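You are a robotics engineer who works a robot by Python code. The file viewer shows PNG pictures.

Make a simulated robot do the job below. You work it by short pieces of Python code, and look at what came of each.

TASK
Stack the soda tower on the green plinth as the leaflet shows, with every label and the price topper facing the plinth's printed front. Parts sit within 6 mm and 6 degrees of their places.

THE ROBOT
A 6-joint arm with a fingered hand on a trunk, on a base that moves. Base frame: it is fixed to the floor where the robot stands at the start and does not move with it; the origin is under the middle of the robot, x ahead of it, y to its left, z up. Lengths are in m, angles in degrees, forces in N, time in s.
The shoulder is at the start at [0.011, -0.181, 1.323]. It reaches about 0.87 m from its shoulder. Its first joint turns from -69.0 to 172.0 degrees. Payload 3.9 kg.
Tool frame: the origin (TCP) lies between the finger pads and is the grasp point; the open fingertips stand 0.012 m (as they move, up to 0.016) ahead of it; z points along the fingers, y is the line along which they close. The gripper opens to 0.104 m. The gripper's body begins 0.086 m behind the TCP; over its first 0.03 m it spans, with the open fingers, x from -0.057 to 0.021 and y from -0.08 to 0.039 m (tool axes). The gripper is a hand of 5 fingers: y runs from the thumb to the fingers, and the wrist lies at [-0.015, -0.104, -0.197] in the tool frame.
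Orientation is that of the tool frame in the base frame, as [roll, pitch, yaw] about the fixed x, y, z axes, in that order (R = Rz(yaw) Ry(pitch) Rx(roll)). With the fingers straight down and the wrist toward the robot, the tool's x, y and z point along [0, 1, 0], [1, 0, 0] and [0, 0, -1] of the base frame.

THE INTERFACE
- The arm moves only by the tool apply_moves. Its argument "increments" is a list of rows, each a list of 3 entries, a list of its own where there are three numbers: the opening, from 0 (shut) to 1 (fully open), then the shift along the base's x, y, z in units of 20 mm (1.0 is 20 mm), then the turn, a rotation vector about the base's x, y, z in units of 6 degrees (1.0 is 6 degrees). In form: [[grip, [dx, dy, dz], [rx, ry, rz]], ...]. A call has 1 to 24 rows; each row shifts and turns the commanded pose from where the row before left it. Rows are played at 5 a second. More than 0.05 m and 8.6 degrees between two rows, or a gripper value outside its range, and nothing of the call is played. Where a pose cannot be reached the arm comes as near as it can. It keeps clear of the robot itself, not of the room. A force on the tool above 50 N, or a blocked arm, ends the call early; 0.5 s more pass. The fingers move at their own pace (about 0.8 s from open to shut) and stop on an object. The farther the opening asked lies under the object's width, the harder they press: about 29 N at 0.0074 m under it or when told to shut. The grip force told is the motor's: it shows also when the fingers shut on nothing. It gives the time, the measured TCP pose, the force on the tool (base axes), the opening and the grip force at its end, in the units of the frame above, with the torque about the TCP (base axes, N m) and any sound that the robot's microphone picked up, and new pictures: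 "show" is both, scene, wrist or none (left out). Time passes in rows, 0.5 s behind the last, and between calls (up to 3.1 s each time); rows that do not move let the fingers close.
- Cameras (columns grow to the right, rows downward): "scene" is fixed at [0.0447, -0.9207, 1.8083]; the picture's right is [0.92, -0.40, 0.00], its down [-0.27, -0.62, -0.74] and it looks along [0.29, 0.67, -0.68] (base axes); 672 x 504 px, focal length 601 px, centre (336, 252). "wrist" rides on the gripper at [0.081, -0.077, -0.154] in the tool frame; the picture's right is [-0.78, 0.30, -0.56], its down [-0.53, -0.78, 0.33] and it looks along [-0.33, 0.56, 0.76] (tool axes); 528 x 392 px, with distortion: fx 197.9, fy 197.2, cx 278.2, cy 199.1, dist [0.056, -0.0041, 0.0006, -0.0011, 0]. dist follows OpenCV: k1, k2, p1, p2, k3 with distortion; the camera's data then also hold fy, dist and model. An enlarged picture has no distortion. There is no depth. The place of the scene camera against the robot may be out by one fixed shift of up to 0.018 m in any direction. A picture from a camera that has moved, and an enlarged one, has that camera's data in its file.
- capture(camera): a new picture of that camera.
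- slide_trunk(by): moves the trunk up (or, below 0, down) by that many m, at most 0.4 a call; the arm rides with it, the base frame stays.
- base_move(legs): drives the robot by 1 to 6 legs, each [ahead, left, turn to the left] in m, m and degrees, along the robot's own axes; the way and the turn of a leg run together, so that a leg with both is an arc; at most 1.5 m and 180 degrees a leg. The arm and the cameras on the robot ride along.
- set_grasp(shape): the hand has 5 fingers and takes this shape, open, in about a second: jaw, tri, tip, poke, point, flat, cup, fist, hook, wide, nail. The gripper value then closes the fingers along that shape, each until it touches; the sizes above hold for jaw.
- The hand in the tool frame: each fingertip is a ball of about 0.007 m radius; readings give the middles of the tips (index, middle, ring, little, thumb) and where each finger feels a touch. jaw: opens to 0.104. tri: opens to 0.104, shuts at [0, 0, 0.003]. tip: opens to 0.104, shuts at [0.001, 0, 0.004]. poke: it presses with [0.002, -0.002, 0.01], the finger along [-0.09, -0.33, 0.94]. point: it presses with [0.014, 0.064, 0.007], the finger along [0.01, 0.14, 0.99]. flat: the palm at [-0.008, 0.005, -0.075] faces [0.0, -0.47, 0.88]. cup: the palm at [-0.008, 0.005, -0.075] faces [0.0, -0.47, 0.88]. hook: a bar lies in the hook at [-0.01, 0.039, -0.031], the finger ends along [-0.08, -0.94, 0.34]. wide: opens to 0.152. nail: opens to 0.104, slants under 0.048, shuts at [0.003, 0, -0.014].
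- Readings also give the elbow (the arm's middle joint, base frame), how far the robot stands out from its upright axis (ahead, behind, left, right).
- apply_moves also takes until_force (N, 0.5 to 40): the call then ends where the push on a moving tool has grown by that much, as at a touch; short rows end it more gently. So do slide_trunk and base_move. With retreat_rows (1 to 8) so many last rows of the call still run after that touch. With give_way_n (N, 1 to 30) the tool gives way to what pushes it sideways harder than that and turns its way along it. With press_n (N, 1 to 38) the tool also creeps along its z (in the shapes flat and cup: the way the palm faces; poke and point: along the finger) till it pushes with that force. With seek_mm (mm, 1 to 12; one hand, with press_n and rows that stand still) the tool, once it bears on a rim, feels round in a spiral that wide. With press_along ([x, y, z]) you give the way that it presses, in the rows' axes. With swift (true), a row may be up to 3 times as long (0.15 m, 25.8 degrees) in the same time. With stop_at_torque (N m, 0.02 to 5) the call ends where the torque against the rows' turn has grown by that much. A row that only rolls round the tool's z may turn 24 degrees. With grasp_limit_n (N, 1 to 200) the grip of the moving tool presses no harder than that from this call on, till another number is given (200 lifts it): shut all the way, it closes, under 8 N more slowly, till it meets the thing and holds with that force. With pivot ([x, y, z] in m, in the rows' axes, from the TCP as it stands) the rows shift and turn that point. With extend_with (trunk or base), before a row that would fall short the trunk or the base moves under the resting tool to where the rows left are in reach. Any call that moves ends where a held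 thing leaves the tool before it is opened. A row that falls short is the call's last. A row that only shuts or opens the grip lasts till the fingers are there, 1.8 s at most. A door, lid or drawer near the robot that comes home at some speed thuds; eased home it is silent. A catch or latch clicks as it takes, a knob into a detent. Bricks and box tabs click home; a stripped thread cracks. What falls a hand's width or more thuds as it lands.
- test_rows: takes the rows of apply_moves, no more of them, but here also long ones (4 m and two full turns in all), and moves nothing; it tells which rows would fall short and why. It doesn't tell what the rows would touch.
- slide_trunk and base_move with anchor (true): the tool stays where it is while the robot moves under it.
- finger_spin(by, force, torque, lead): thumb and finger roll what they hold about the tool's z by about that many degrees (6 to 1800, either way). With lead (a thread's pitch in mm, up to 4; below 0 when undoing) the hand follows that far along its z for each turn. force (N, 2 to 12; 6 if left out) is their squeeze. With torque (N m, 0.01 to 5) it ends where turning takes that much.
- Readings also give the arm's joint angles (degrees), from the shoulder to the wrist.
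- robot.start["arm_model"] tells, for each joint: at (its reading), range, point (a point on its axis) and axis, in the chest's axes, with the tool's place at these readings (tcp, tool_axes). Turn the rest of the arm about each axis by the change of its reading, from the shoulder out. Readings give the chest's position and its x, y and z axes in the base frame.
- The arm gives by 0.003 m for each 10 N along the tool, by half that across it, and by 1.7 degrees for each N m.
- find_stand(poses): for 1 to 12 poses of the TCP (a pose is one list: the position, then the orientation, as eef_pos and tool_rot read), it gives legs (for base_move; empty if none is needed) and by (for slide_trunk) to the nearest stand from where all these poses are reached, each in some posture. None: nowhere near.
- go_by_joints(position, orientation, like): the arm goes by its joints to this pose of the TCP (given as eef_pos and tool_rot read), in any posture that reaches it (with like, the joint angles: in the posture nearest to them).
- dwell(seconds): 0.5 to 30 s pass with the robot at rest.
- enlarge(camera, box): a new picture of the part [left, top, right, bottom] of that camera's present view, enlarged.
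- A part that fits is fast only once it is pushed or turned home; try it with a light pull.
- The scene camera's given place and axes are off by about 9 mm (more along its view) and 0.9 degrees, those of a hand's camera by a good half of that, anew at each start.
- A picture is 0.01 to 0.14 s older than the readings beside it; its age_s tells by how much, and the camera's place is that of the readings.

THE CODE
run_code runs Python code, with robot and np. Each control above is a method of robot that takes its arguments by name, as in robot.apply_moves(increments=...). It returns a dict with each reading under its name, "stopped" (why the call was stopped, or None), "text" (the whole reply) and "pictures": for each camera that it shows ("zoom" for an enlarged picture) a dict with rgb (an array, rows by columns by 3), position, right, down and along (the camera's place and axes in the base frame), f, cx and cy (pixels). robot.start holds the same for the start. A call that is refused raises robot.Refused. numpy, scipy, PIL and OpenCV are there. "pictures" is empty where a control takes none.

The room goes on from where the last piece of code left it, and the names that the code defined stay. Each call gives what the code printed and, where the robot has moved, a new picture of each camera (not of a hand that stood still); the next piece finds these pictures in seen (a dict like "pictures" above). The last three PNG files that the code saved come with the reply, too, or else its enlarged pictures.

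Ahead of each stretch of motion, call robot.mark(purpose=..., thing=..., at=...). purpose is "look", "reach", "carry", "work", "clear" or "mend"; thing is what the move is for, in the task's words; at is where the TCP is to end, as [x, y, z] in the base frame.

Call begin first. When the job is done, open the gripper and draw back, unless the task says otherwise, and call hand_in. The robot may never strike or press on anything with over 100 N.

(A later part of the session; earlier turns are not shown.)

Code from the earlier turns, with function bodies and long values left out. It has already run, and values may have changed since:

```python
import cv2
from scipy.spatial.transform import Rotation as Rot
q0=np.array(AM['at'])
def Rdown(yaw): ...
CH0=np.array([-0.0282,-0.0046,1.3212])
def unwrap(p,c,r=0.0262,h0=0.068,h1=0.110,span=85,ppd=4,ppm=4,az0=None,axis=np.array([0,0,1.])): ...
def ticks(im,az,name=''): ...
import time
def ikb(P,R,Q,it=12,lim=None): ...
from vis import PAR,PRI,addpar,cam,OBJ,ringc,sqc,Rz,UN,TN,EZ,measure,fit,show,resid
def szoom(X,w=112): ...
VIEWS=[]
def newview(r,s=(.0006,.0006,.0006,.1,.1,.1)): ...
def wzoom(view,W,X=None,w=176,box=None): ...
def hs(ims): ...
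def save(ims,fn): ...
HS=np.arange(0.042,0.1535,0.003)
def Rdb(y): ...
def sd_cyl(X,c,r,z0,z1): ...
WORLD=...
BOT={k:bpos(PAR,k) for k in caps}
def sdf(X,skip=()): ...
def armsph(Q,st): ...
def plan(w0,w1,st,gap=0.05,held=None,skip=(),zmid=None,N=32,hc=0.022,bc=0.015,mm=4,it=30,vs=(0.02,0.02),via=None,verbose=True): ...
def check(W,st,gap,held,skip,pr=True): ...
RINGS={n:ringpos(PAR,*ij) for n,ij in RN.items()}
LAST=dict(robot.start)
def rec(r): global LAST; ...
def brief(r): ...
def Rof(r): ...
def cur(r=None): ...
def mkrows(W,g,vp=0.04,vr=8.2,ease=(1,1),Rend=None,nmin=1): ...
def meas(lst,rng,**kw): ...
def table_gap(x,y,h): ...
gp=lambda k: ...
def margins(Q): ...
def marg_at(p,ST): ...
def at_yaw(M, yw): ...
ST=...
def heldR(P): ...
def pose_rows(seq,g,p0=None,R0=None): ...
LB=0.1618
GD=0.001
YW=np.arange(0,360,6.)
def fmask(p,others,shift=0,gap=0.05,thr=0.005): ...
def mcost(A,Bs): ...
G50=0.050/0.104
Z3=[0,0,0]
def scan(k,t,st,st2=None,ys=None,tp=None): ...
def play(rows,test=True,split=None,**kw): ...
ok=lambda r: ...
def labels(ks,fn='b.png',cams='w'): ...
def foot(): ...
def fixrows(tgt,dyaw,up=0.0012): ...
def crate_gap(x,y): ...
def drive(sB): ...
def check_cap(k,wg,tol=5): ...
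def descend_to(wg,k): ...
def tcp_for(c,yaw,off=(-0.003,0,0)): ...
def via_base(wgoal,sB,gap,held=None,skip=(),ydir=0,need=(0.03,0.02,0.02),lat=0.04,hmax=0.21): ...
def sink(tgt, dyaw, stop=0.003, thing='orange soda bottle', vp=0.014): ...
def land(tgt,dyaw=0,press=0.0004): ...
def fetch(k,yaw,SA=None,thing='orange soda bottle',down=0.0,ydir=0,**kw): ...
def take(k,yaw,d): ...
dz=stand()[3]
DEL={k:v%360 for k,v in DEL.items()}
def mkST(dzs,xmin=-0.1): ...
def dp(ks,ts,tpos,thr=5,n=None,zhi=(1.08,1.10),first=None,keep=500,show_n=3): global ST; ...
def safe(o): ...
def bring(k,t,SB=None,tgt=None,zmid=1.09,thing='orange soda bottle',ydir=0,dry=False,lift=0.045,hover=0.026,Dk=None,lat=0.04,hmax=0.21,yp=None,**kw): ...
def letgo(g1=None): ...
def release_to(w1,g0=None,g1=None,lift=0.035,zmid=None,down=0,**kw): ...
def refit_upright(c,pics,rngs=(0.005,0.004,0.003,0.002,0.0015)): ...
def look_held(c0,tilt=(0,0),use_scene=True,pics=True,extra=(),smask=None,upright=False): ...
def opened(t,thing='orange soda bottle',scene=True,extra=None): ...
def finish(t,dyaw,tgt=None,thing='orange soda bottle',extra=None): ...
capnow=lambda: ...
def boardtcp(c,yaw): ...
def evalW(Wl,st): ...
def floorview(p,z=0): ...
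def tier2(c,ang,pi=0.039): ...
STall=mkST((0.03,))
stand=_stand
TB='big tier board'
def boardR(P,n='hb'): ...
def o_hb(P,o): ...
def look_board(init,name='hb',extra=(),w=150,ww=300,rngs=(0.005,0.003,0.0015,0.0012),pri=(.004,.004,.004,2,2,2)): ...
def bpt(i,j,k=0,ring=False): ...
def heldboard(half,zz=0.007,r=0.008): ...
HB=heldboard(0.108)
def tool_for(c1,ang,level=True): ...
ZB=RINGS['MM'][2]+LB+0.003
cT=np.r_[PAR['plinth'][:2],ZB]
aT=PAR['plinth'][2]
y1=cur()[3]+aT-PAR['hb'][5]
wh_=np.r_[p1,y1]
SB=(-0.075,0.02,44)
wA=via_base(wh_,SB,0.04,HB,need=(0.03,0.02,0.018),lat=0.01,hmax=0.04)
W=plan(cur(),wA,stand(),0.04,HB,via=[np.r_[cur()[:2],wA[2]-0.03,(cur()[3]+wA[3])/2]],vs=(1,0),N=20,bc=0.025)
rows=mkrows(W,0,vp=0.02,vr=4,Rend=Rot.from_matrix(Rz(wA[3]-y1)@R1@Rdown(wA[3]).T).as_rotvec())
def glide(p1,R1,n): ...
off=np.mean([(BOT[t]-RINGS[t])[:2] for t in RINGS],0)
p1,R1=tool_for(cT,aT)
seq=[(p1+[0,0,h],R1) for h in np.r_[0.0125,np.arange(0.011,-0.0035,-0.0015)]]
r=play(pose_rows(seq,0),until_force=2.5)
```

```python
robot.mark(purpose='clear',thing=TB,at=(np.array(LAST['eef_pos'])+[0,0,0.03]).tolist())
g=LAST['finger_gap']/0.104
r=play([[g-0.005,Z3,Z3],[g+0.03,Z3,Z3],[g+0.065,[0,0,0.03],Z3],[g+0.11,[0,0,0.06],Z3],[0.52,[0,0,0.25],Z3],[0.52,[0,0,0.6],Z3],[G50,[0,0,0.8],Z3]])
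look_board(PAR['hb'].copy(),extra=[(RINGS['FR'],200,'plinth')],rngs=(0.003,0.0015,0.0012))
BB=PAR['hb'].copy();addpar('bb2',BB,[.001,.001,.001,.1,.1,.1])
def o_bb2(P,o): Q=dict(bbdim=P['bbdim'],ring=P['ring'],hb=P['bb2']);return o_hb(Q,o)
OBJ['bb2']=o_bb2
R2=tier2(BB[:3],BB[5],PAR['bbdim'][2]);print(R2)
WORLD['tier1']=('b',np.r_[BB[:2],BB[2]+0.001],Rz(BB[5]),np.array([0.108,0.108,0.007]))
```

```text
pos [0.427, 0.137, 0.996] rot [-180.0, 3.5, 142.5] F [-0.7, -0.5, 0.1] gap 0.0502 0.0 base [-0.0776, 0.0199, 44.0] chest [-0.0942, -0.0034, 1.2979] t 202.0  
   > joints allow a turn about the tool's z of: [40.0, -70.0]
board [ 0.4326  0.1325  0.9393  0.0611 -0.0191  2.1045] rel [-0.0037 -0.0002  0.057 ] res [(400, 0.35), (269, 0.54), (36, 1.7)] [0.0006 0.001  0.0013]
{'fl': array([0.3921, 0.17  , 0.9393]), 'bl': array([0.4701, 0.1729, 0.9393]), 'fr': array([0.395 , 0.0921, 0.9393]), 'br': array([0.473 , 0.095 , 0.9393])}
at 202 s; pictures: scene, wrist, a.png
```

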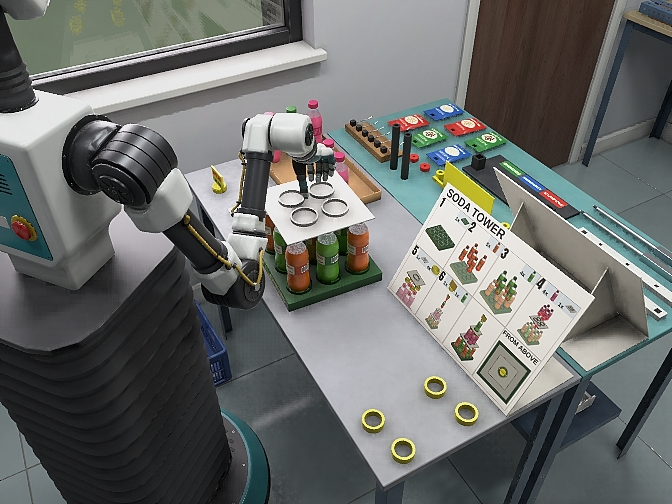

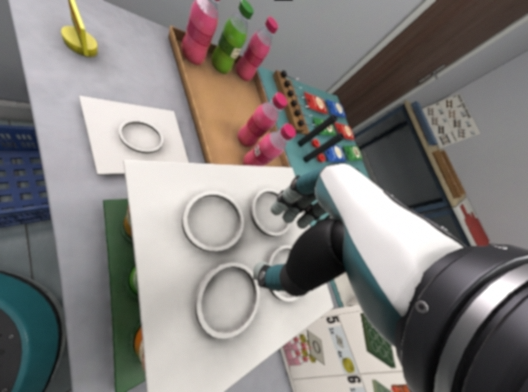

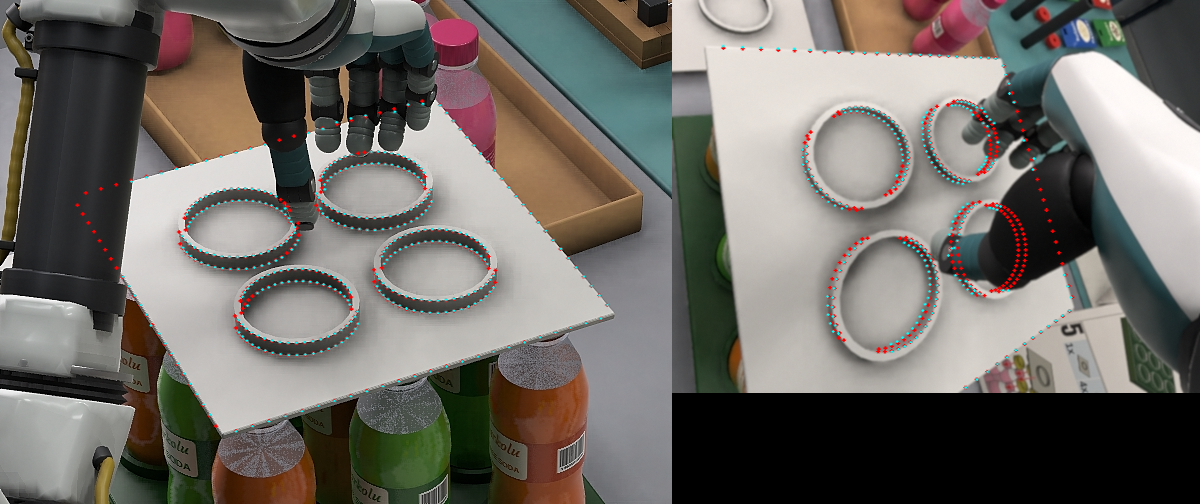

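```python
def chestTb(S):
    Rb=np.stack([Rz(h) for h in S[:,2]]);off=np.c_[CH0[0]-0.11*S[:,3],np.full(len(S),CH0[1]),np.full(len(S),CH0[2])]
    return np.c_[S[:,:2],S[:,3]]+np.einsum('nij,nj->ni',Rb,off),Rb
def exact(p,dzs,shift=0,obst={},thr=4.5,clr=0.03,yws=None):
    # -> bit mask per stand over YW (pick yaws; the pose's yaw is YW+shift), and one mask per extra obstacle
    Mp=np.minimum(*[marg_at([p[0],p[1],p[2]+d],ST) for d in dzs]);c,Rb=chestTb(ST);I=[];J=[]
    for j,y in enumerate(YW):
        i=np.where(at_yaw(Mp,(y+shift)%360)>thr-2)[0];I+=list(i);J+=[j]*len(i)
    I=np.array(I,int);J=np.array(J,int);base=np.zeros(len(ST),np.uint64);ex={n:np.zeros(len(ST),np.uint64) for n in obst}
    if len(I)==0: return base,ex
    yr=(YW[J]+shift-ST[I,2]-90+180)%360-180+90;good=np.ones(len(I),bool);go={n:good.copy() for n in obst}
    Pm=np.array([0.58,-0.28,-0.38]);Qm,_=ikb(Pm[None],Rdown(90)[None],q0[None],10);Q=np.repeat(Qm,len(I),0)
    for n_,d in enumerate(dzs):
        P=np.einsum('ni,nij->nj',np.array([p[0],p[1],p[2]+d])-c[I],Rb[I])
        if n_==0:
            for s in np.linspace(0,1,8)[1:]: Q,_=ikb(Pm+(P-Pm)*s,Rdb(90+(yr-90)*s),Q,2)
        Q,okk=ikb(P,Rdb(yr),Q,4);good&=okk&(margins(Q).min(1)>thr)
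        X,r,tb=armsph(Q,(0,0,0,0));X=np.einsum('nij,nkj->nki',Rb[I],X-CH0)+c[I][:,None]
        good&=((sdf(X)-r).min(1)>clr)&(tb.min(1)>0.03)
        for n,o in obst.items(): go[n]&=((sd_cyl(X,o,0.027,o[2]-0.16,o[2]-0.0)-r).min(1)>clr-0.005)
    bit=np.uint64(1)<<J.astype(np.uint64);np.bitwise_or.at(base,I[good],bit[good])
    for n in obst: np.bitwise_or.at(ex[n],I[go[n]],bit[go[n]])
    return base,ex
def dp2(ks,ts,tpos,keep=400,show_n=6,thr=4.5,okorder=lambda dt,t:True):
    global ST
    ST=np.vstack([np.array(stand())[None],STall]);ob={t:tpos[t] for t in ts}
    PK={k:exact(gp(k),(0,0.04),0,ob,thr) for k in ks};PL={}
    for t in ts:
        b,e=exact(tpos[t]-[0,0,GD],(0,0.03),0,{q:c for q,c in ob.items() if q!=t},thr)
        for k in ks:
            s=int(round(DEL[k]/6))%60;full=np.uint64((1<<60)-1);rot=lambda m:((m>>np.uint64(s))|(m<<np.uint64(60-s)))&full
            PL[(k,t)]=(rot(b),{q:rot(m) for q,m in e.items()})
    lev={(frozenset(),frozenset()):{0:(0.,[])}}
    for step in range(len(ts)):
        nx={}
        for (dk,dt),V in lev.items():
            si=np.array(list(V));vc=np.array([V[s][0] for s in si],np.float32)
            for k in ks:
                if k in dk: continue
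                pk=PK[k][0]&fmask(gp(k),[c for q,c in BOT.items() if q!=k and q not in dk])
                for q in dt: pk=pk&PK[k][1][q]
                pi=np.where(pk>0)[0]
                if len(pi)==0: continue
                C=vc[:,None]+mcost(ST[si],ST[pi]);src=si[C.argmin(0)];c1=C.min(0)
                for t in ts:
                    if t in dt or not okorder(dt,t): continue
                    pm=PL[(k,t)][0]&fmask(tpos[t]-[0,0,GD],[tpos[q] for q in dt],DEL[k])
                    for q in dt: pm=pm&PL[(k,t)][1][q]
                    pj_=np.where(pm>0)[0]
                    if len(pj_)==0: continue
                    both=pk[pi][:,None]&pm[pj_][None];C2=np.where(both>0,c1[:,None]+mcost(ST[pi],ST[pj_]),99);a=C2.argmin(0);c2=C2.min(0)
                    D=nx.setdefault((dk|{k},dt|{t}),{})
                    for j in np.argsort(c2)[:keep]:
                        if c2[j]>=99: break
                        s=pj_[j]
                        if s not in D or c2[j]<D[s][0]: D[s]=(float(c2[j]),V[src[a[j]]][1]+[(k,t,pi[a[j]],s,int(both[a[j],j]))])
        lev={key:dict(sorted(D.items(),key=lambda e:e[1][0])[:keep]) for key,D in nx.items() if D}
    out=sorted([v for V in lev.values() for v in V.values()],key=lambda e:e[0]);seen_=set()
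    for c,pth in out:
        key=tuple((p[0],p[1]) for p in pth)
        if key in seen_: continue
        seen_.add(key);print(round(c,2))
        for k,t,a,b,m in pth: print('  ',k,t,ST[a].round(3).tolist(),ST[b].round(3).tolist() if a!=b else 'same',[int(YW[i]) for i in range(60) if m>>i&1])
        if len(seen_)>=show_n: break
STall=mkST((0.03,));t=time.time()
TP2={t_:R2[t_]+[0,0,LB] for t_ in R2}
dp2(['P1','P2','P3','P4'],list(R2),TP2,okorder=lambda dt,t:not(t[1]=='r' and t[0]+'l' in dt));print(time.time()-t)
```

```text
8.59
   P1 br [0.04, 0.08, 75.0, 0.03] [0.0, -0.04, 60.0, 0.03] [108]
   P3 fr [0.0, -0.04, 60.0, 0.03] same [132, 138]
   P4 bl [0.06, 0.08, 95.0, 0.03] [0.04, 0.04, 60.0, 0.03] [114, 120]
   P2 fl [0.04, 0.04, 60.0, 0.03] same [72, 78, 84]
8.86
   P4 br [0.06, 0.08, 95.0, 0.03] [0.0, -0.04, 60.0, 0.03] [114]
   P3 fr [0.0, -0.04, 60.0, 0.03] same [132, 138]
   P1 bl [0.02, 0.08, 80.0, 0.03] [0.02, 0.06, 55.0, 0.03] [102]
   P2 fl [0.02, 0.06, 55.0, 0.03] same [72]
9.29
   P1 br [0.04, 0.08, 75.0, 0.03] [0.04, 0.02, 55.0, 0.03] [108]
   P3 bl [0.04, 0.02, 55.0, 0.03] same [90, 96, 102, 108, 114, 120]
   P2 fr [0.04, 0.02, 55.0, 0.03] [0.0, 0.02, 55.0, 0.03] [84]
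   P4 fl [0.06, 0.08, 90.0, 0.03] [0.06, -0.04, 75.0, 0.03] [144]
9.34
   P4 br [0.06, 0.08, 95.0, 0.03] [0.04, 0.02, 55.0, 0.03] [114]
   P3 bl [0.04, 0.02, 55.0, 0.03] same [90, 96, 102, 108, 114, 120]
   P2 fr [0.04, 0.02, 55.0, 0.03] [0.0, 0.02, 55.0, 0.03] [84]
   P1 fl [0.04, 0.08, 70.0, 0.03] [0.04, 0.02, 65.0, 0.03] [120]
9.65
   P1 br [0.04, 0.08, 75.0, 0.03] [0.0, -0.04, 60.0, 0.03] [108]
   P3 fr [0.0, -0.04, 60.0, 0.03] same [132, 138]
   P2 fl [0.02, 0.02, 65.0, 0.03] same [84]
   P4 bl [0.04, 0.08, 95.0, 0.03] [0.0, -0.12, 80.0, 0.03] [126]
9.65
   P4 br [0.06, 0.08, 95.0, 0.03] [0.04, 0.02, 55.0, 0.03] [114]
   P2 bl [0.04, 0.04, 60.0, 0.03] same [66, 72, 78]
   P1 fr [0.02, 0.08, 75.0, 0.03] [0.0, 0.04, 50.0, 0.03] [114]
   P3 fl [0.0, 0.04, 50.0, 0.03] same [84, 90, 96, 102, 108]
25.759161710739136
at 202 s; pictures: none, as the robot has not moved
```

```python
TK='pink soda bottle';dz=0.03
for sa,sb in [((0.04,0.08,75),(0,-0.04,60)),((0.04,0.08,77),(0,-0.04,58)),((0.045,0.08,78),(-0.01,-0.03,57))]:
    print(sa,sb,round(table_gap(*sa),3));scan('P1','br',sa+(dz,),sb+(dz,),np.arange(90,130,3),TP2['br']-[0,0,GD]);scan('P3','fr',sb+(dz,),None,np.arange(110,160,3),TP2['fr']-[0,0,GD])
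robot.mark(purpose='reach',thing=TK,at=gp('P1').tolist())
r=rec(robot.slide_trunk(by=0.053));brief(r);print(r['trunk travel left (down, up)'],stand())
look_board(PAR['hb'].copy(),extra=[(RINGS['FR'],200,'plinth')],rngs=(0.003,0.0015,0.0012));
```

```text
(0.04, 0.08, 75) (0, -0.04, 60) 0.047
P1 br yaw 105.0 -> 251.0 margins 4.5 7.1 fingers 0.0178 0.1388
P3 fr yaw 140.0 -> 255.0 margins 18.4 11.8 fingers 0.022 0.1388
(0.04, 0.08, 77) (0, -0.04, 58) 0.049
P1 br yaw 102.0 -> 248.0 margins 5.3 4.2 fingers 0.0179 0.1388
P3 fr yaw 134.0 -> 249.0 margins 17.0 12.6 fingers 0.0245 0.1388
(0.045, 0.08, 78) (-0.01, -0.03, 57) 0.045
P1 br yaw 99.0 -> 245.0 margins 5.3 5.5 fingers 0.0172 0.1388
P3 fr yaw 134.0 -> 249.0 margins 16.6 13.1 fingers 0.0245 0.1388
pos [0.4269, 0.1373, 1.049] rot [-179.8, 3.4, 142.5] F [0.1, -0.4, 0.3] gap 0.0501 0.1 base [-0.0776, 0.0199, 44.0] chest [-0.0949, -0.0044, 1.3488] t 203.3  
[-0.454, 0.003] (-0.0776, 0.0199, 44.0, 0.02760000000000007)
board [0.433  0.1324 0.9394 0.0021 0.0197 2.1453] rel [-0.0013  0.0002  0.1099] res [(420, 0.15), (310, 0.41), (51, 1.14)] [-0.0015  0.0002 -0.0006]
at 203 s; pictures: scene, wrist, a.png
```

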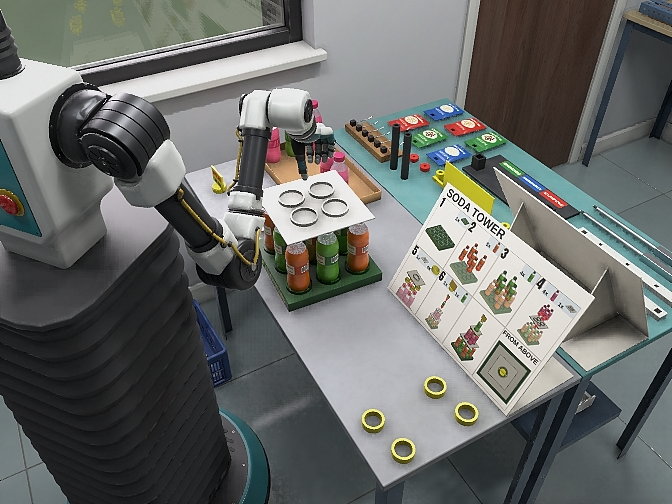

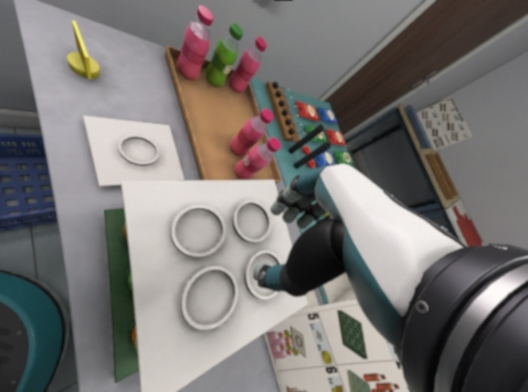

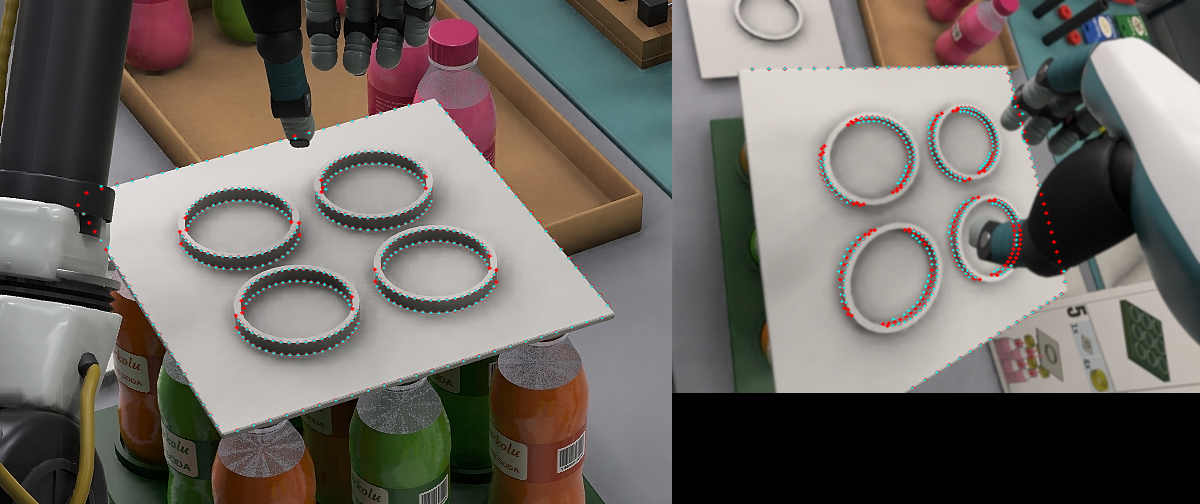

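```python
BB=PAR['hb'].copy();addpar('bb2',BB,[.001,.001,.001,.1,.1,.1]);R2=tier2(BB[:3],BB[5],PAR['bbdim'][2]);TP2={t_:R2[t_]+[0,0,LB] for t_ in R2}
def release_to(w1,g0=None,g1=None,lift=0.035,zmid=None,down=0,**kw):
    g0=g0 or G50;g1=g1 or g0;c0=cur();kw.setdefault('hc',0.02)
    W=plan(c0+[0,0,lift,0],w1,stand(),max(g0,g1)*0.104,None,(),zmid=zmid,verbose=False,**kw);o=check(W,stand(),max(g0,g1)*0.104,None,())
    assert o['arm']>0.015 and o['hand']>0.01 and o['margin']>2.5 and o['ik']<0.001,'path not safe'
    return mkrows(np.vstack([c0,c0+[0,0,0.012,0],W]) if lift else W,lambda s:g0+(g1-g0)*np.clip((s-0.25)*2,0,1),vp=0.045,vr=8.4,ease=(1,1))
def fetch(k,yaw,SA=None,thing='orange soda bottle',ydir=0,lift=0.035,hmax=0.25,lat=0.04,**kw):
    wg=tcp_for(gp(k),yaw);wh_=wg+[0,0,0.036,0];wA=wh_
    if SA is not None: wA=via_base(wh_,SA,0.05,need=(0.03,0.018,0.02),ydir=ydir,hmax=hmax,lat=lat)
    if wA is None: return None
    rows=release_to(wA,lift=lift,vs=(1 if lift else 0,0 if SA is not None else 1),**kw);print(len(rows),'rows')
    robot.mark(purpose='reach',thing=thing,at=wg[:3].tolist())
    r=play(rows)
    if ok(r) and SA is not None:
        r=drive(SA)
        if ok(r) and (np.linalg.norm(cur()[:3]-wh_[:3])>0.02 or abs(cur()[3]-yaw)>8):
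            W=plan(cur(),wh_,stand(),0.05,via=[(cur()+wh_)/2],vs=(0,1),N=16,hc=0.018);r=play(mkrows(W,G50,vp=0.04))
    if not ok(r): return None
    return check_cap(k,wg)
SA=(0.042,0.082,76);SB=(0,-0.04,60);dz=stand()[3]
y,yp=scan('P1','br',SA+(dz,),SB+(dz,),np.arange(90,130,3),TP2['br']-[0,0,GD])
d=fetch('P1',y,SA,thing=TK,lift=0)
if d is not None:
    labels(['P1','P4','G2','P1','P2','P3'],fn='c.png',cams='wwwsss')
```

```text
P1 br yaw 105.0 -> 251.0 margins 7.0 7.0 fingers 0.0178 0.1389
via [0. 0. 0. 0.] clear [0.1012 0.021  1.    ] base ok True [ 0.5927  0.2533  0.9443 73.    ]
{'ik': 0.0, 'margin': 10.193, 'arm': 0.101, 'hand': 0.02, 'held': 1.0, 'trunk': 0.071, 'dq': 3.961, 'len': 0.24, 'ztop': 1.049} at (np.int64(96), np.int64(6))
10 rows
pos [0.5936, 0.2542, 0.9455] rot [179.8, 0.2, 73.2] F [-0.4, 0.1, 0.2] gap 0.0501 0.0 base [-0.0776, 0.0199, 44.0] chest [-0.0943, -0.0034, 1.3499] t 206.4  
   > joints allow a turn about the tool's z of: [20.0, -110.0]
pos [0.4828, 0.6394, 0.9454] rot [179.7, 0.1, 105.5] F [-1.1, -0.2, -0.1] gap 0.0501 0.0 base [0.0415, 0.0823, 76.4] chest [0.0383, 0.0543, 1.3491] t 208.9  
gaps 0.034 0.046
cap off (mm) [ 0.2 -0.3  0.1] 58
at 209 s; pictures: scene, wrist, b.png, c.png
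```

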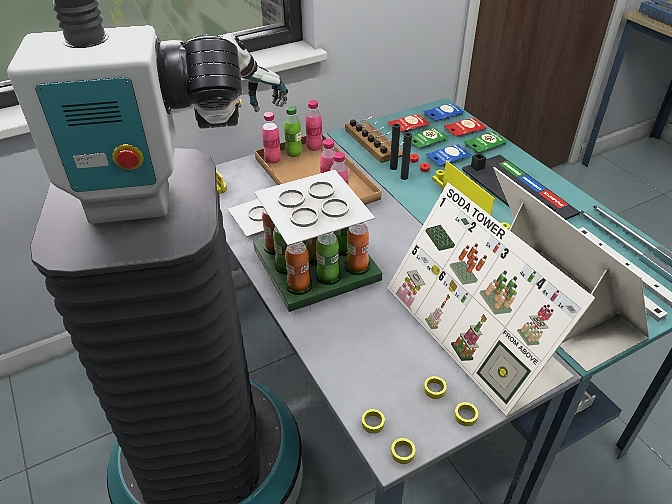

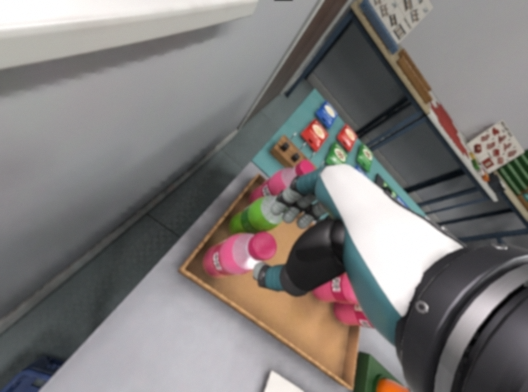

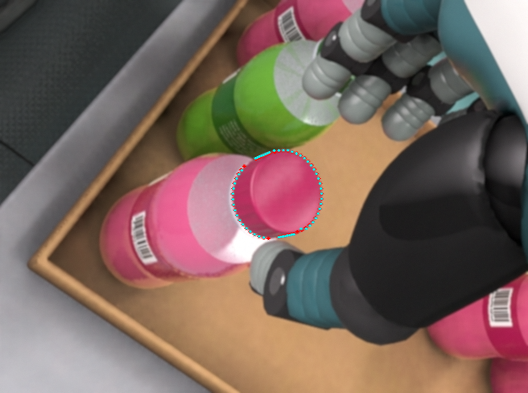

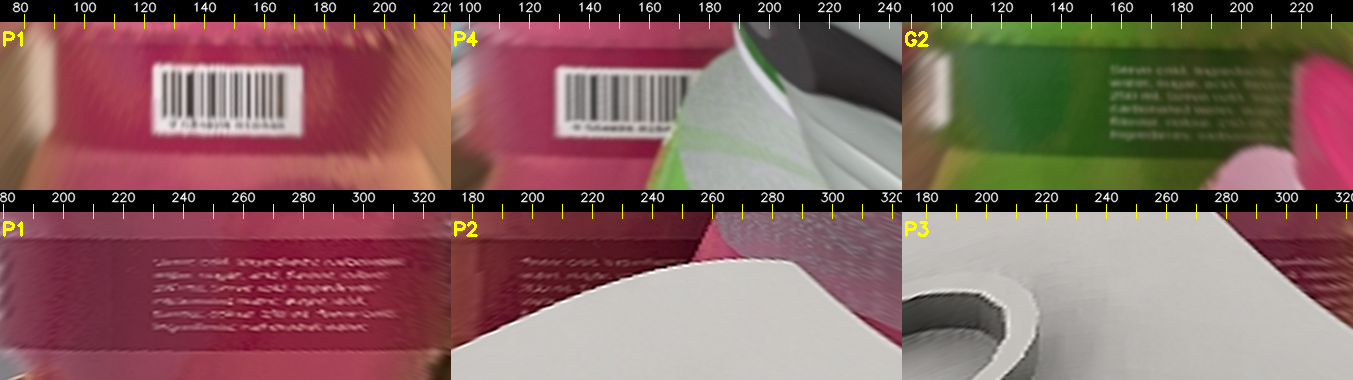

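```python
import inspect
r=take('P1',y,d)
if ok(r):
    bring('P1','br',SB,tgt=R2['br'],thing=TK,zmid=1.13,bc=0.019,dry=True)
```

```text
{'ik': 0.0, 'margin': 6.661, 'arm': 0.113, 'hand': 0.018, 'held': 1.0, 'trunk': 0.151, 'dq': 9.301, 'len': 0.039, 'ztop': 0.945} at (np.int64(6), np.int64(6))
pos [0.4868, 0.6335, 0.9085] rot [179.9, 0.1, 104.9] F [0.1, -0.7, 0.6] gap 0.0224 9.0 base [0.0415, 0.0822, 76.4] chest [0.0381, 0.0538, 1.3491] t 211.6  
   > touch: [[0.0041, 0.0116, 0.0047], [-0.0083, 0.012, 0.0036], -, -, [-0.0012, -0.0161, 0.0031]]
   > joints allow a turn about the tool's z of: [10.0, -100.0]
via [0.   0.   0.01 0.  ] clear [0.2075 0.1749 0.0269] base ok True [  0.4575   0.3422   1.1362 267.3   ]
{'ik': 0.0, 'margin': 7.831, 'arm': 0.061, 'hand': 0.045, 'held': 0.02, 'trunk': 0.109, 'dq': 6.817, 'len': 0.349, 'ztop': 1.136} at (np.int64(96), np.int64(3))
[[  0.4868   0.6335   0.9535 104.9   ]
 [  0.4853   0.6187   0.9763 125.2   ]
 [  0.4818   0.5844   0.9992 145.5   ]
 [  0.4779   0.5452   1.022  165.8   ]
 [  0.4738   0.5049   1.0448 186.1   ]
 [  0.4698   0.4643   1.0677 206.4   ]
 [  0.4657   0.4236   1.0905 226.7   ]
 [  0.4616   0.3829   1.1134 247.    ]
 [  0.4575   0.3422   1.1362 267.3   ]]
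22 rows
not run
at 212 s; pictures: scene, wrist
```

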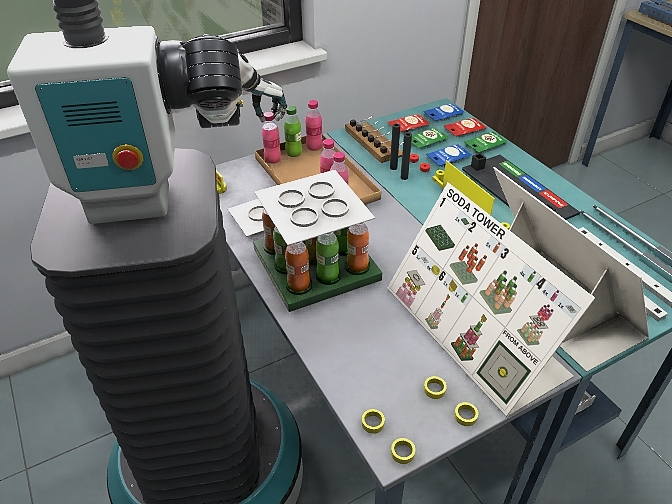

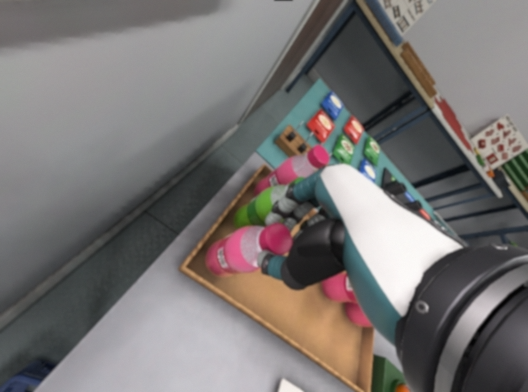

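```python
EX=[(BB[:3],300,'bb2')]
r=bring('P1','br',SB,tgt=R2['br'],thing=TK,zmid=1.13,bc=0.019)
if r is not None and ok(r): sh,wh=look_held(capnow(),extra=EX);print('foot-tgt',(foot()-R2['br'])*1000)
```

```text
via [0.   0.   0.01 0.  ] clear [0.2075 0.1749 0.0269] base ok True [  0.4575   0.3422   1.1362 267.3   ]
{'ik': 0.0, 'margin': 7.831, 'arm': 0.061, 'hand': 0.045, 'held': 0.02, 'trunk': 0.109, 'dq': 6.817, 'len': 0.349, 'ztop': 1.136} at (np.int64(96), np.int64(3))
[[  0.4868   0.6335   0.9535 104.9   ]
 [  0.4853   0.6187   0.9763 125.2   ]
 [  0.4818   0.5844   0.9992 145.5   ]
 [  0.4779   0.5452   1.022  165.8   ]
 [  0.4738   0.5049   1.0448 186.1   ]
 [  0.4698   0.4643   1.0677 206.4   ]
 [  0.4657   0.4236   1.0905 226.7   ]
 [  0.4616   0.3829   1.1134 247.    ]
 [  0.4575   0.3422   1.1362 267.3   ]]
22 rows
pos [0.4579, 0.3435, 1.1381] rot [179.9, -0.1, -92.4] F [0.7, -0.2, -3.0] gap 0.0192 13.2 base [0.0415, 0.0822, 76.4] chest [0.041, 0.0521, 1.3484] t 216.7  
   > touch: [[0.0049, 0.0125, 0.004], [-0.0087, 0.0127, 0.0051], -, -, [-0.0011, -0.016, 0.0033]]
   > joints allow a turn about the tool's z of: [20.0, 0.0]
pos [0.4714, 0.091, 1.1377] rot [179.9, 0.0, -108.8] F [0.5, 0.2, -2.7] gap 0.0196 13.3 base [0.0018, -0.0428, 60.3] chest [-0.0089, -0.0706, 1.3486] t 218.8  
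   > touch: [[0.0046, 0.012, 0.0041], [-0.0086, 0.013, 0.0035], -, -, [-0.0011, -0.0163, 0.0034]]
gaps 0.153 0.086
held [ 0.4747  0.0944  1.1372  0.5104 -0.2349] rel [-0.0043 -0.002   0.0005] res [(56, 0.44), (105, 0.99), (235, 0.46), (149, 0.25)] view [ 0.0005 -0.0003 -0.0012]
foot-tgt [ 1.9035  0.9895 36.0109]
at 219 s; pictures: scene, wrist, a.png
```

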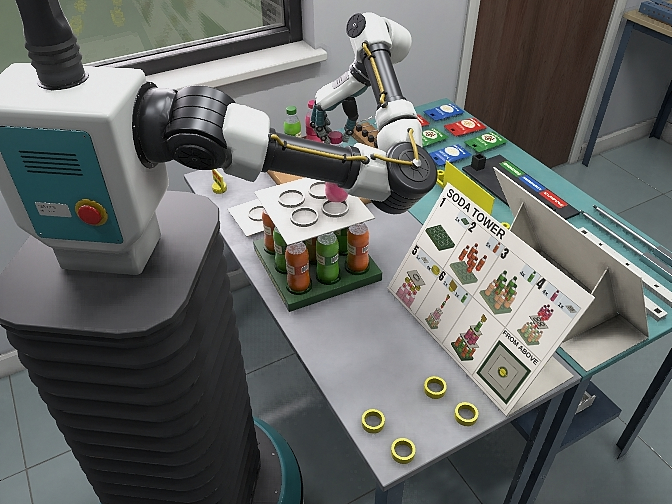

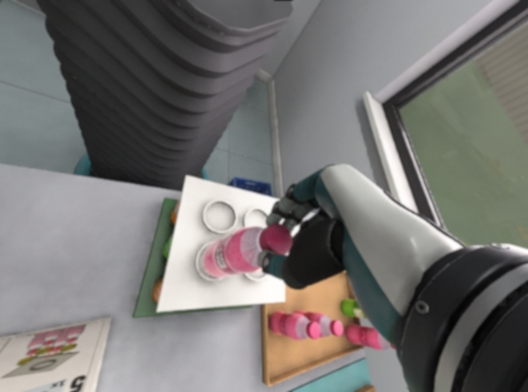

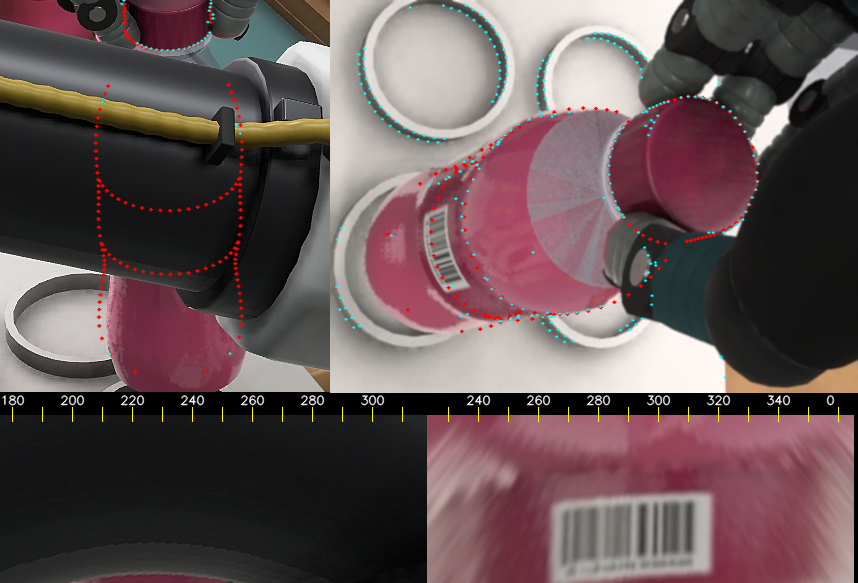

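```python
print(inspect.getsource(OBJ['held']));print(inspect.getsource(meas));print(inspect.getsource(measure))
s2=szoom(foot()+[0,0,0.01],112);w2=wzoom(VIEWS[-1],robot.capture(camera='wrist')['pictures']['wrist'],foot()+[0,0,0.06],88)
save(hs([s2['rgb'],show(s2,['held','bb2'],None,s=1)]),'a.png');save(hs([w2['rgb'],show(w2,['held','bb2'],None,s=1)]),'b.png')
```

```text
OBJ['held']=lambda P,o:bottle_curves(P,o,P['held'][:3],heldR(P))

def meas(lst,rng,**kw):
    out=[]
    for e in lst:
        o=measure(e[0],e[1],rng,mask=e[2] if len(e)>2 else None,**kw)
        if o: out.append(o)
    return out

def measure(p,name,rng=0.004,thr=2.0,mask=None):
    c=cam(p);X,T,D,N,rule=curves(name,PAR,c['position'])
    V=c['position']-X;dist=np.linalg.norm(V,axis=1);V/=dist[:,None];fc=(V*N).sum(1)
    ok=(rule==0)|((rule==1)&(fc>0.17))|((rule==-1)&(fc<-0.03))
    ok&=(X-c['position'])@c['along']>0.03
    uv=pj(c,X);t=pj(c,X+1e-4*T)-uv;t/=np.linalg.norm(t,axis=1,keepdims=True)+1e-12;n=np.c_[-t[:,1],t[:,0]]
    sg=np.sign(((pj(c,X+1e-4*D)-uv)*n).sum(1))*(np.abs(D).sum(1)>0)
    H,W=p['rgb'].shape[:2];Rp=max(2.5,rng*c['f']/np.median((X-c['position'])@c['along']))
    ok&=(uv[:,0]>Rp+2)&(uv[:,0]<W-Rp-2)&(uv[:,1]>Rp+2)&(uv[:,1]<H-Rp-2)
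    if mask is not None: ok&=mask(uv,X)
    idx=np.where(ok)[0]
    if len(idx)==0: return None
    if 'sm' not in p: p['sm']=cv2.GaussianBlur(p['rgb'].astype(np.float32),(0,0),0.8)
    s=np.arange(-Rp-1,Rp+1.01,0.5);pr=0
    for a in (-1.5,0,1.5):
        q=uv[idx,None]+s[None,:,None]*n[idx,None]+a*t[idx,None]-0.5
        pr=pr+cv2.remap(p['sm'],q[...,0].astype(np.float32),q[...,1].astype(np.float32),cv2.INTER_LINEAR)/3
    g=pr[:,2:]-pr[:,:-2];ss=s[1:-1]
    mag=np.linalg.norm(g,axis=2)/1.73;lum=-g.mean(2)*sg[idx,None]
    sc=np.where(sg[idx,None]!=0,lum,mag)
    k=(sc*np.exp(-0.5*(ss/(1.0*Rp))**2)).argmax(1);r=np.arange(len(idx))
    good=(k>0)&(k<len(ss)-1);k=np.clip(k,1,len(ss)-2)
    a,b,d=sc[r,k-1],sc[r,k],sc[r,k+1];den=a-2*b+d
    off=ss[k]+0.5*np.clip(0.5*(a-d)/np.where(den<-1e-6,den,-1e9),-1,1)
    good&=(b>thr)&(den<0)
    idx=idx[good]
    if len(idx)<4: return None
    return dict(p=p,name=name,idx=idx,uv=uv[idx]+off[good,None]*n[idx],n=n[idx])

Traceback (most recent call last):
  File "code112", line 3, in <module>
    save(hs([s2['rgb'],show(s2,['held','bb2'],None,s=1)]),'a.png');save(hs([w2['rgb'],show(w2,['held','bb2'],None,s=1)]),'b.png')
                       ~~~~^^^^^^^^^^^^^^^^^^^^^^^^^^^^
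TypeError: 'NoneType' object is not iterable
at 219 s; pictures: 565_zoom.png, 567_zoom.png
```

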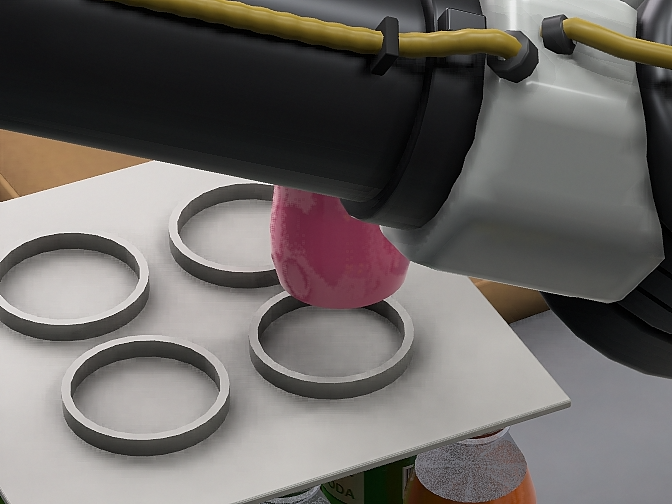

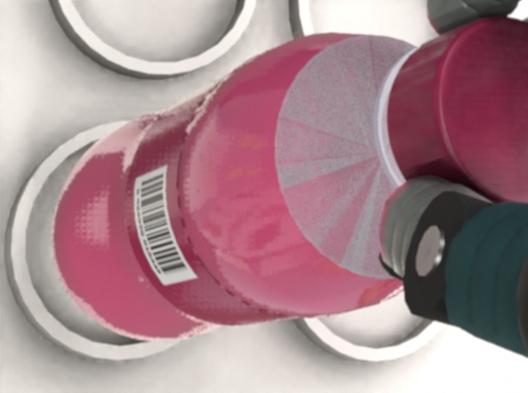

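```python
def pinkmask(p,dil=11):
    hsv=cv2.cvtColor(p['rgb'],cv2.COLOR_RGB2HSV);m=cv2.dilate(((hsv[...,1]>85)&(hsv[...,2]>40)&((hsv[...,0]>155)|(hsv[...,0]<3))).astype(np.uint8),np.ones((dil,dil),np.uint8))
    return lambda uv,X:m[np.clip(uv[:,1].astype(int),0,m.shape[0]-1),np.clip(uv[:,0].astype(int),0,m.shape[1]-1)]>0
save(np.vstack([show(s2,['held','bb2'],[],s=1)[:392,:528],show(w2,['held','bb2'],[],s=1)]),'a.png')
```

```text
at 219 s; pictures: a.png
```

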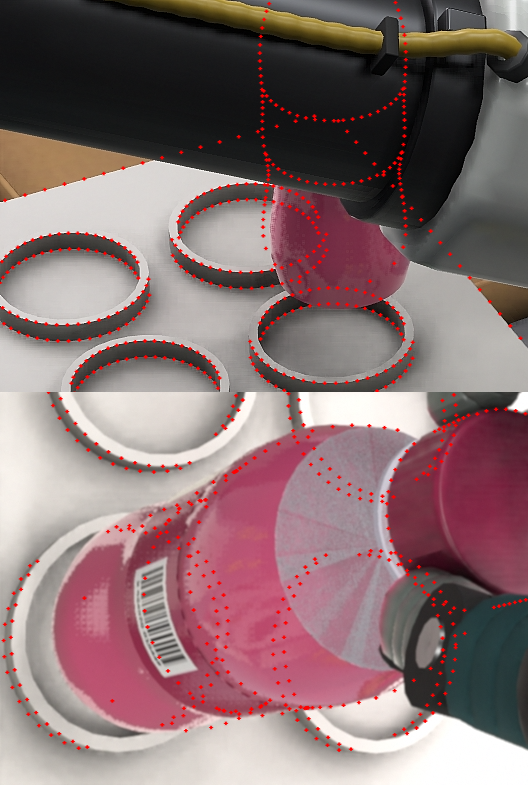

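```python
print(HS,PAR['prof'],PAR['band'])
lst=[(s2,'held',pinkmask(s2,21)),(w2,'held',pinkmask(w2,21)),(sh,'held',pinkmask(sh,11)),(wh,'held',pinkmask(wh,11))]
for rng in (0.004,0.0025,0.0015):
    HO=meas(lst,rng,thr=4);fit(HO,['held'],it=2);print(PAR['held'],(foot()-R2['br'])*1000,[(len(o['idx']),round(float(np.median(np.abs(resid(o,PAR)))),2)) for o in HO])
save(np.vstack([show(s2,['held'],HO,s=1)[:392,:528],show(w2,['held'],HO,s=1)]),'a.png')
im,az=unwrap(cam(w2),PAR['held'][:3],ppd=4,ppm=3,r=0.026,axis=heldR(PAR)[:,2],span=71);save(ticks(im,az),'b.png')
```

```text
[0.042 0.045 0.048 0.051 0.054 0.057 0.06  0.063 0.066 0.069 0.072 0.075 0.078 0.081 0.084 0.087 0.09  0.093 0.096 0.099 0.102 0.105 0.108 0.111
 0.114 0.117 0.12  0.123 0.126 0.129 0.132 0.135 0.138 0.141 0.144 0.147 0.15  0.153] [0.0152 0.0214 0.0257 0.0264 0.0259 0.0261 0.0244 0.0259 0.0269 0.0253 0.0188] [0.0748 0.1031 0.04  ]
[ 0.4742  0.0947  1.1369 -0.5705 -0.8325] [ 3.1439 -1.7187 35.6838] [(14, 2.96), (111, 3.15), (53, 0.88), (122, 1.38)]
[ 0.4742  0.0948  1.1369 -0.8122 -0.9522] [ 3.4395 -2.3431 35.7049] [(16, 3.26), (113, 3.17), (57, 0.9), (124, 2.05)]
[ 0.4744  0.0946  1.1372 -0.8722 -0.8476] [ 3.3434 -2.7278 36.0241] [(11, 1.07), (111, 2.07), (59, 0.57), (121, 1.69)]
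at 219 s; pictures: a.png, b.png
```

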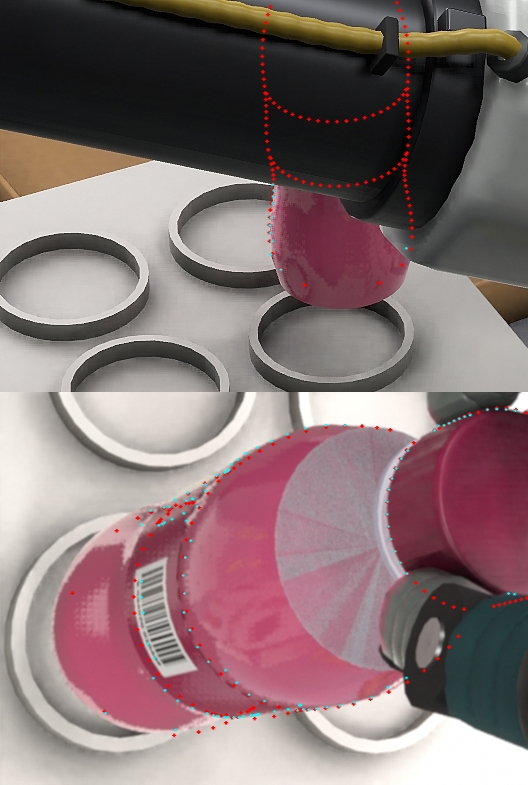

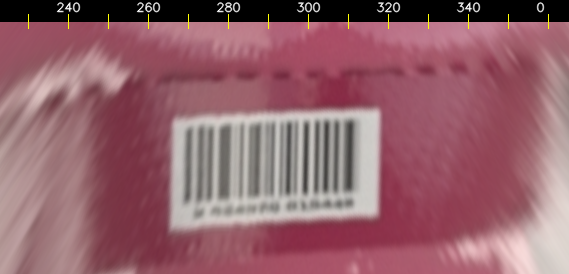

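```python
def look_pink(c0,tilt=(0,0),upright=False,maskf=pinkmask,extra=None,use_scene=True):
    extra=extra or EX
    Wp=robot.capture(camera='wrist')['pictures']['wrist'];newview(LAST,(.001,.001,.001,.15,.15,.15));vn=VIEWS[-1][0]
    sh=szoom(c0-[0,0,0.085]);wh=wzoom(VIEWS[-1],Wp,c0-[0,0,0.06],110)
    ref=[(wzoom(VIEWS[-1],Wp,X,w),n) for X,w,n in extra];RO=[]
    for rng in (0.003,0.0015): RO=meas(ref,rng,thr=3);fit(RO,[vn],it=2)
    lst=([(sh,'held',maskf(sh,15))] if use_scene else [])+[(wh,'held',maskf(wh,17))];res=[]
    for k,(dx,dy,dz_,tx,ty) in enumerate([(0,0,0,0,0),(0,0,0,0,0),(-2,0,0,0,0),(2,0,0,0,0),(0,2,0,0,0),(0,-2,0,0,0),(0,0,2,0,0),(0,0,-2,0,0),(0,0,0,1.2,0),(0,0,0,-1.2,0),(0,0,0,0,1.2),(0,0,0,0,-1.2)]):
        if upright and (dz_ or tx or ty): continue
        addpar('held',np.r_[c0+np.array([dx,dy,dz_])/1000,tilt[0]+tx,tilt[1]+ty],[.004,.004,.0004,.03,.03] if upright else [.004,.004,.003,3,3],np.r_[c0,tilt])
        for rng in ((0.004,0.0025,0.0015,0.0012) if k==0 else (0.003,0.002,0.0015,0.0012)): HO=meas(lst,rng,thr=4);fit(HO,['held'],it=2)
        res.append((sum(np.exp(-resid(o,PAR)**2/2).sum() for o in HO),PAR['held'].copy(),foot()))
    res.sort(key=lambda e:-e[0]);print('best starts',[(round(e[0]),(e[2]*1000).round(1).tolist()) for e in res[:5]])
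    PAR['held']=res[0][1];HO=meas(lst,0.0012,thr=4);fit(HO+RO,['held',vn],it=3)
    print('held',PAR['held'],'rel',Rof(LAST).T@(PAR['held'][:3]-LAST['eef_pos']),'res',[(len(o['idx']),round(float(np.median(np.abs(resid(o,PAR)))),2)) for o in HO+RO],'view',PAR[vn][:3])
    a=hs([show(sh,['held'],HO,s=1)[60:452,170:500],show(wh,['held'],HO,s=1)]);ims=[]
    for p in (sh,wh):
        im,az=unwrap(cam(p),PAR['held'][:3],ppd=3,ppm=2,r=0.026,axis=heldR(PAR)[:,2],span=71);ims.append(ticks(im,az))
    b=hs(ims);Wd=max(a.shape[1],b.shape[1]);pad=lambda i:np.hstack([i,np.zeros((i.shape[0],Wd-i.shape[1],3),np.uint8)])
    save(np.vstack([pad(a),pad(b)]),'a.png');return sh,wh
r=sink(R2['br'],2.5,thing=TK)
if ok(r):
    sh,wh=look_pink(R2['br']+[0,0,LB+0.003]);print('foot off',(foot()-R2['br'])*1000)
    s2=szoom(R2['br']+[0,0,0.01],112);save(s2['rgb'],'b.png')
```

```text
pos [0.4723, 0.0922, 1.1054] rot [179.0, 0.5, -106.4] F [0.2, -0.1, -2.0] gap 0.0196 13.1 base [0.0019, -0.0426, 60.3] chest [-0.0085, -0.0704, 1.3486] t 219.9  
   > touch: [[0.0035, 0.0115, 0.0028], [-0.0094, 0.0129, 0.0041], -, -, [-0.0006, -0.0162, 0.0038]]
   > joints allow a turn about the tool's z of: [20.0, 0.0]
best starts [(121, [474.3, 91.8, 942.9]), (121, [474.2, 91.8, 942.9]), (121, [474.2, 91.8, 942.9]), (121, [474.2, 91.8, 942.9]), (121, [474.2, 91.8, 942.9])]
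held [ 0.4748  0.0955  1.1046 -1.3086  0.1973] rel [-0.0038 -0.0015  0.0008] res [(65, 0.31), (119, 0.53), (231, 0.27)] view [0.0002 0.0008 0.0006]
foot off [ 0.8306 -3.0898  3.4726]
at 220 s; pictures: scene, wrist, a.png, b.png
```

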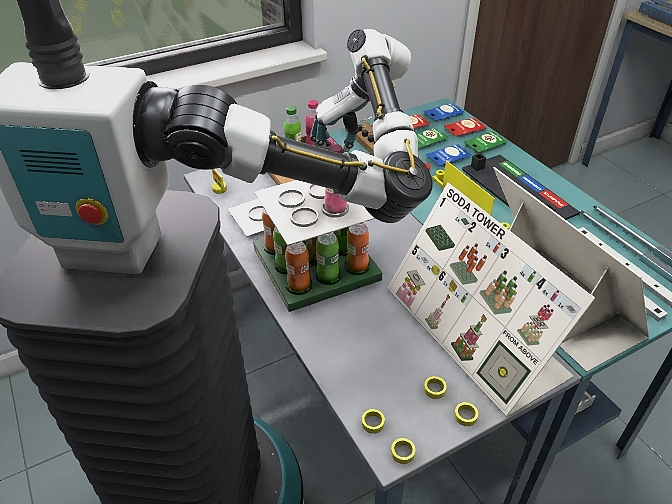

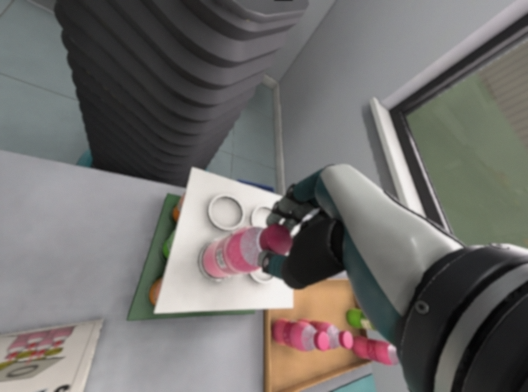

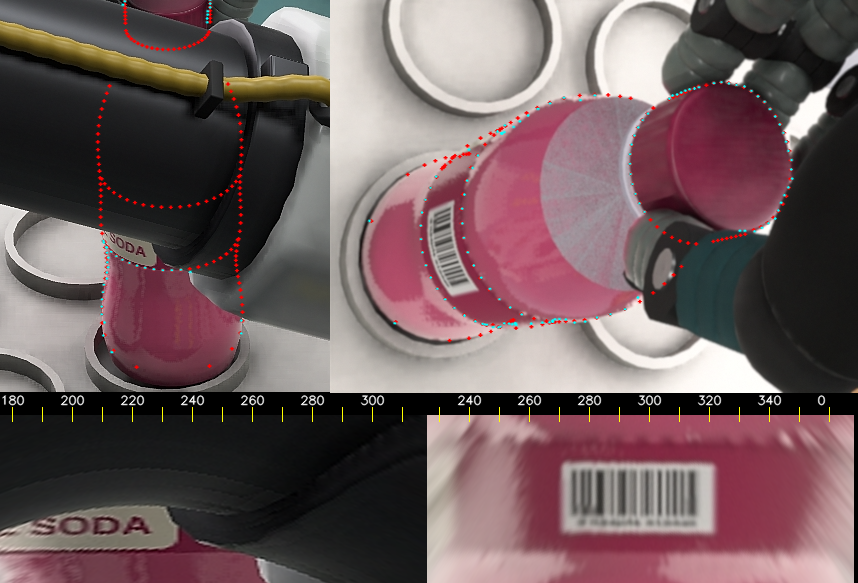

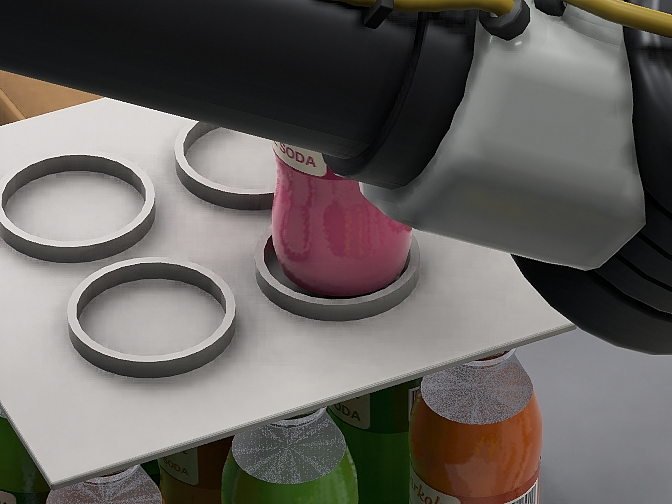

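```python
def land2(tgt,dyaw=0,press=0.0013):
    p0=np.array(LAST['eef_pos']);R0=Rof(LAST);f=foot();C=Rz(dyaw)@heldR(PAR).T;R1=C@R0
    p1=np.r_[tgt[:2],f[2]]+C@(p0-f);h=f[2]-tgt[2]+press
    return pose_rows([(p1-[0,0,h*0.1],R1),(p1-[0,0,h*0.55],R1),(p1-[0,0,h],R1)],0)
def seat(t,dyaw,tgt,thing):
    robot.mark(purpose='carry',thing=thing,at=(tgt+[0,0,LB-GD]).tolist())
    r=play(land2(tgt,dyaw));BOT[t]=tgt+[0,0,LB]
    if ok(r) and r['force'][2]<-1.8: r=play([[0,[0,0,-0.04],Z3]])
    return r
print(BOT.keys())
r=seat('br',-2.5,R2['br'],TK)
```

```text
dict_keys(['G2', 'P2', 'P3', 'P4', 'FR', 'FL', 'MM', 'BL', 'BR', 'FM', 'MR', 'ML', 'BM'])
pos [0.4688, 0.0934, 1.1014] rot [178.5, 1.8, -108.9] F [-0.5, -0.3, -0.2] gap 0.0196 12.9 base [0.0019, -0.0426, 60.3] chest [-0.0087, -0.0704, 1.3486] t 220.7  
   > touch: [[0.0046, 0.0121, 0.0044], [-0.0087, 0.0129, 0.0041], -, -, [-0.0015, -0.016, 0.0031]]
   > joints allow a turn about the tool's z of: [10.0, -10.0]
at 221 s; pictures: scene, wrist
```

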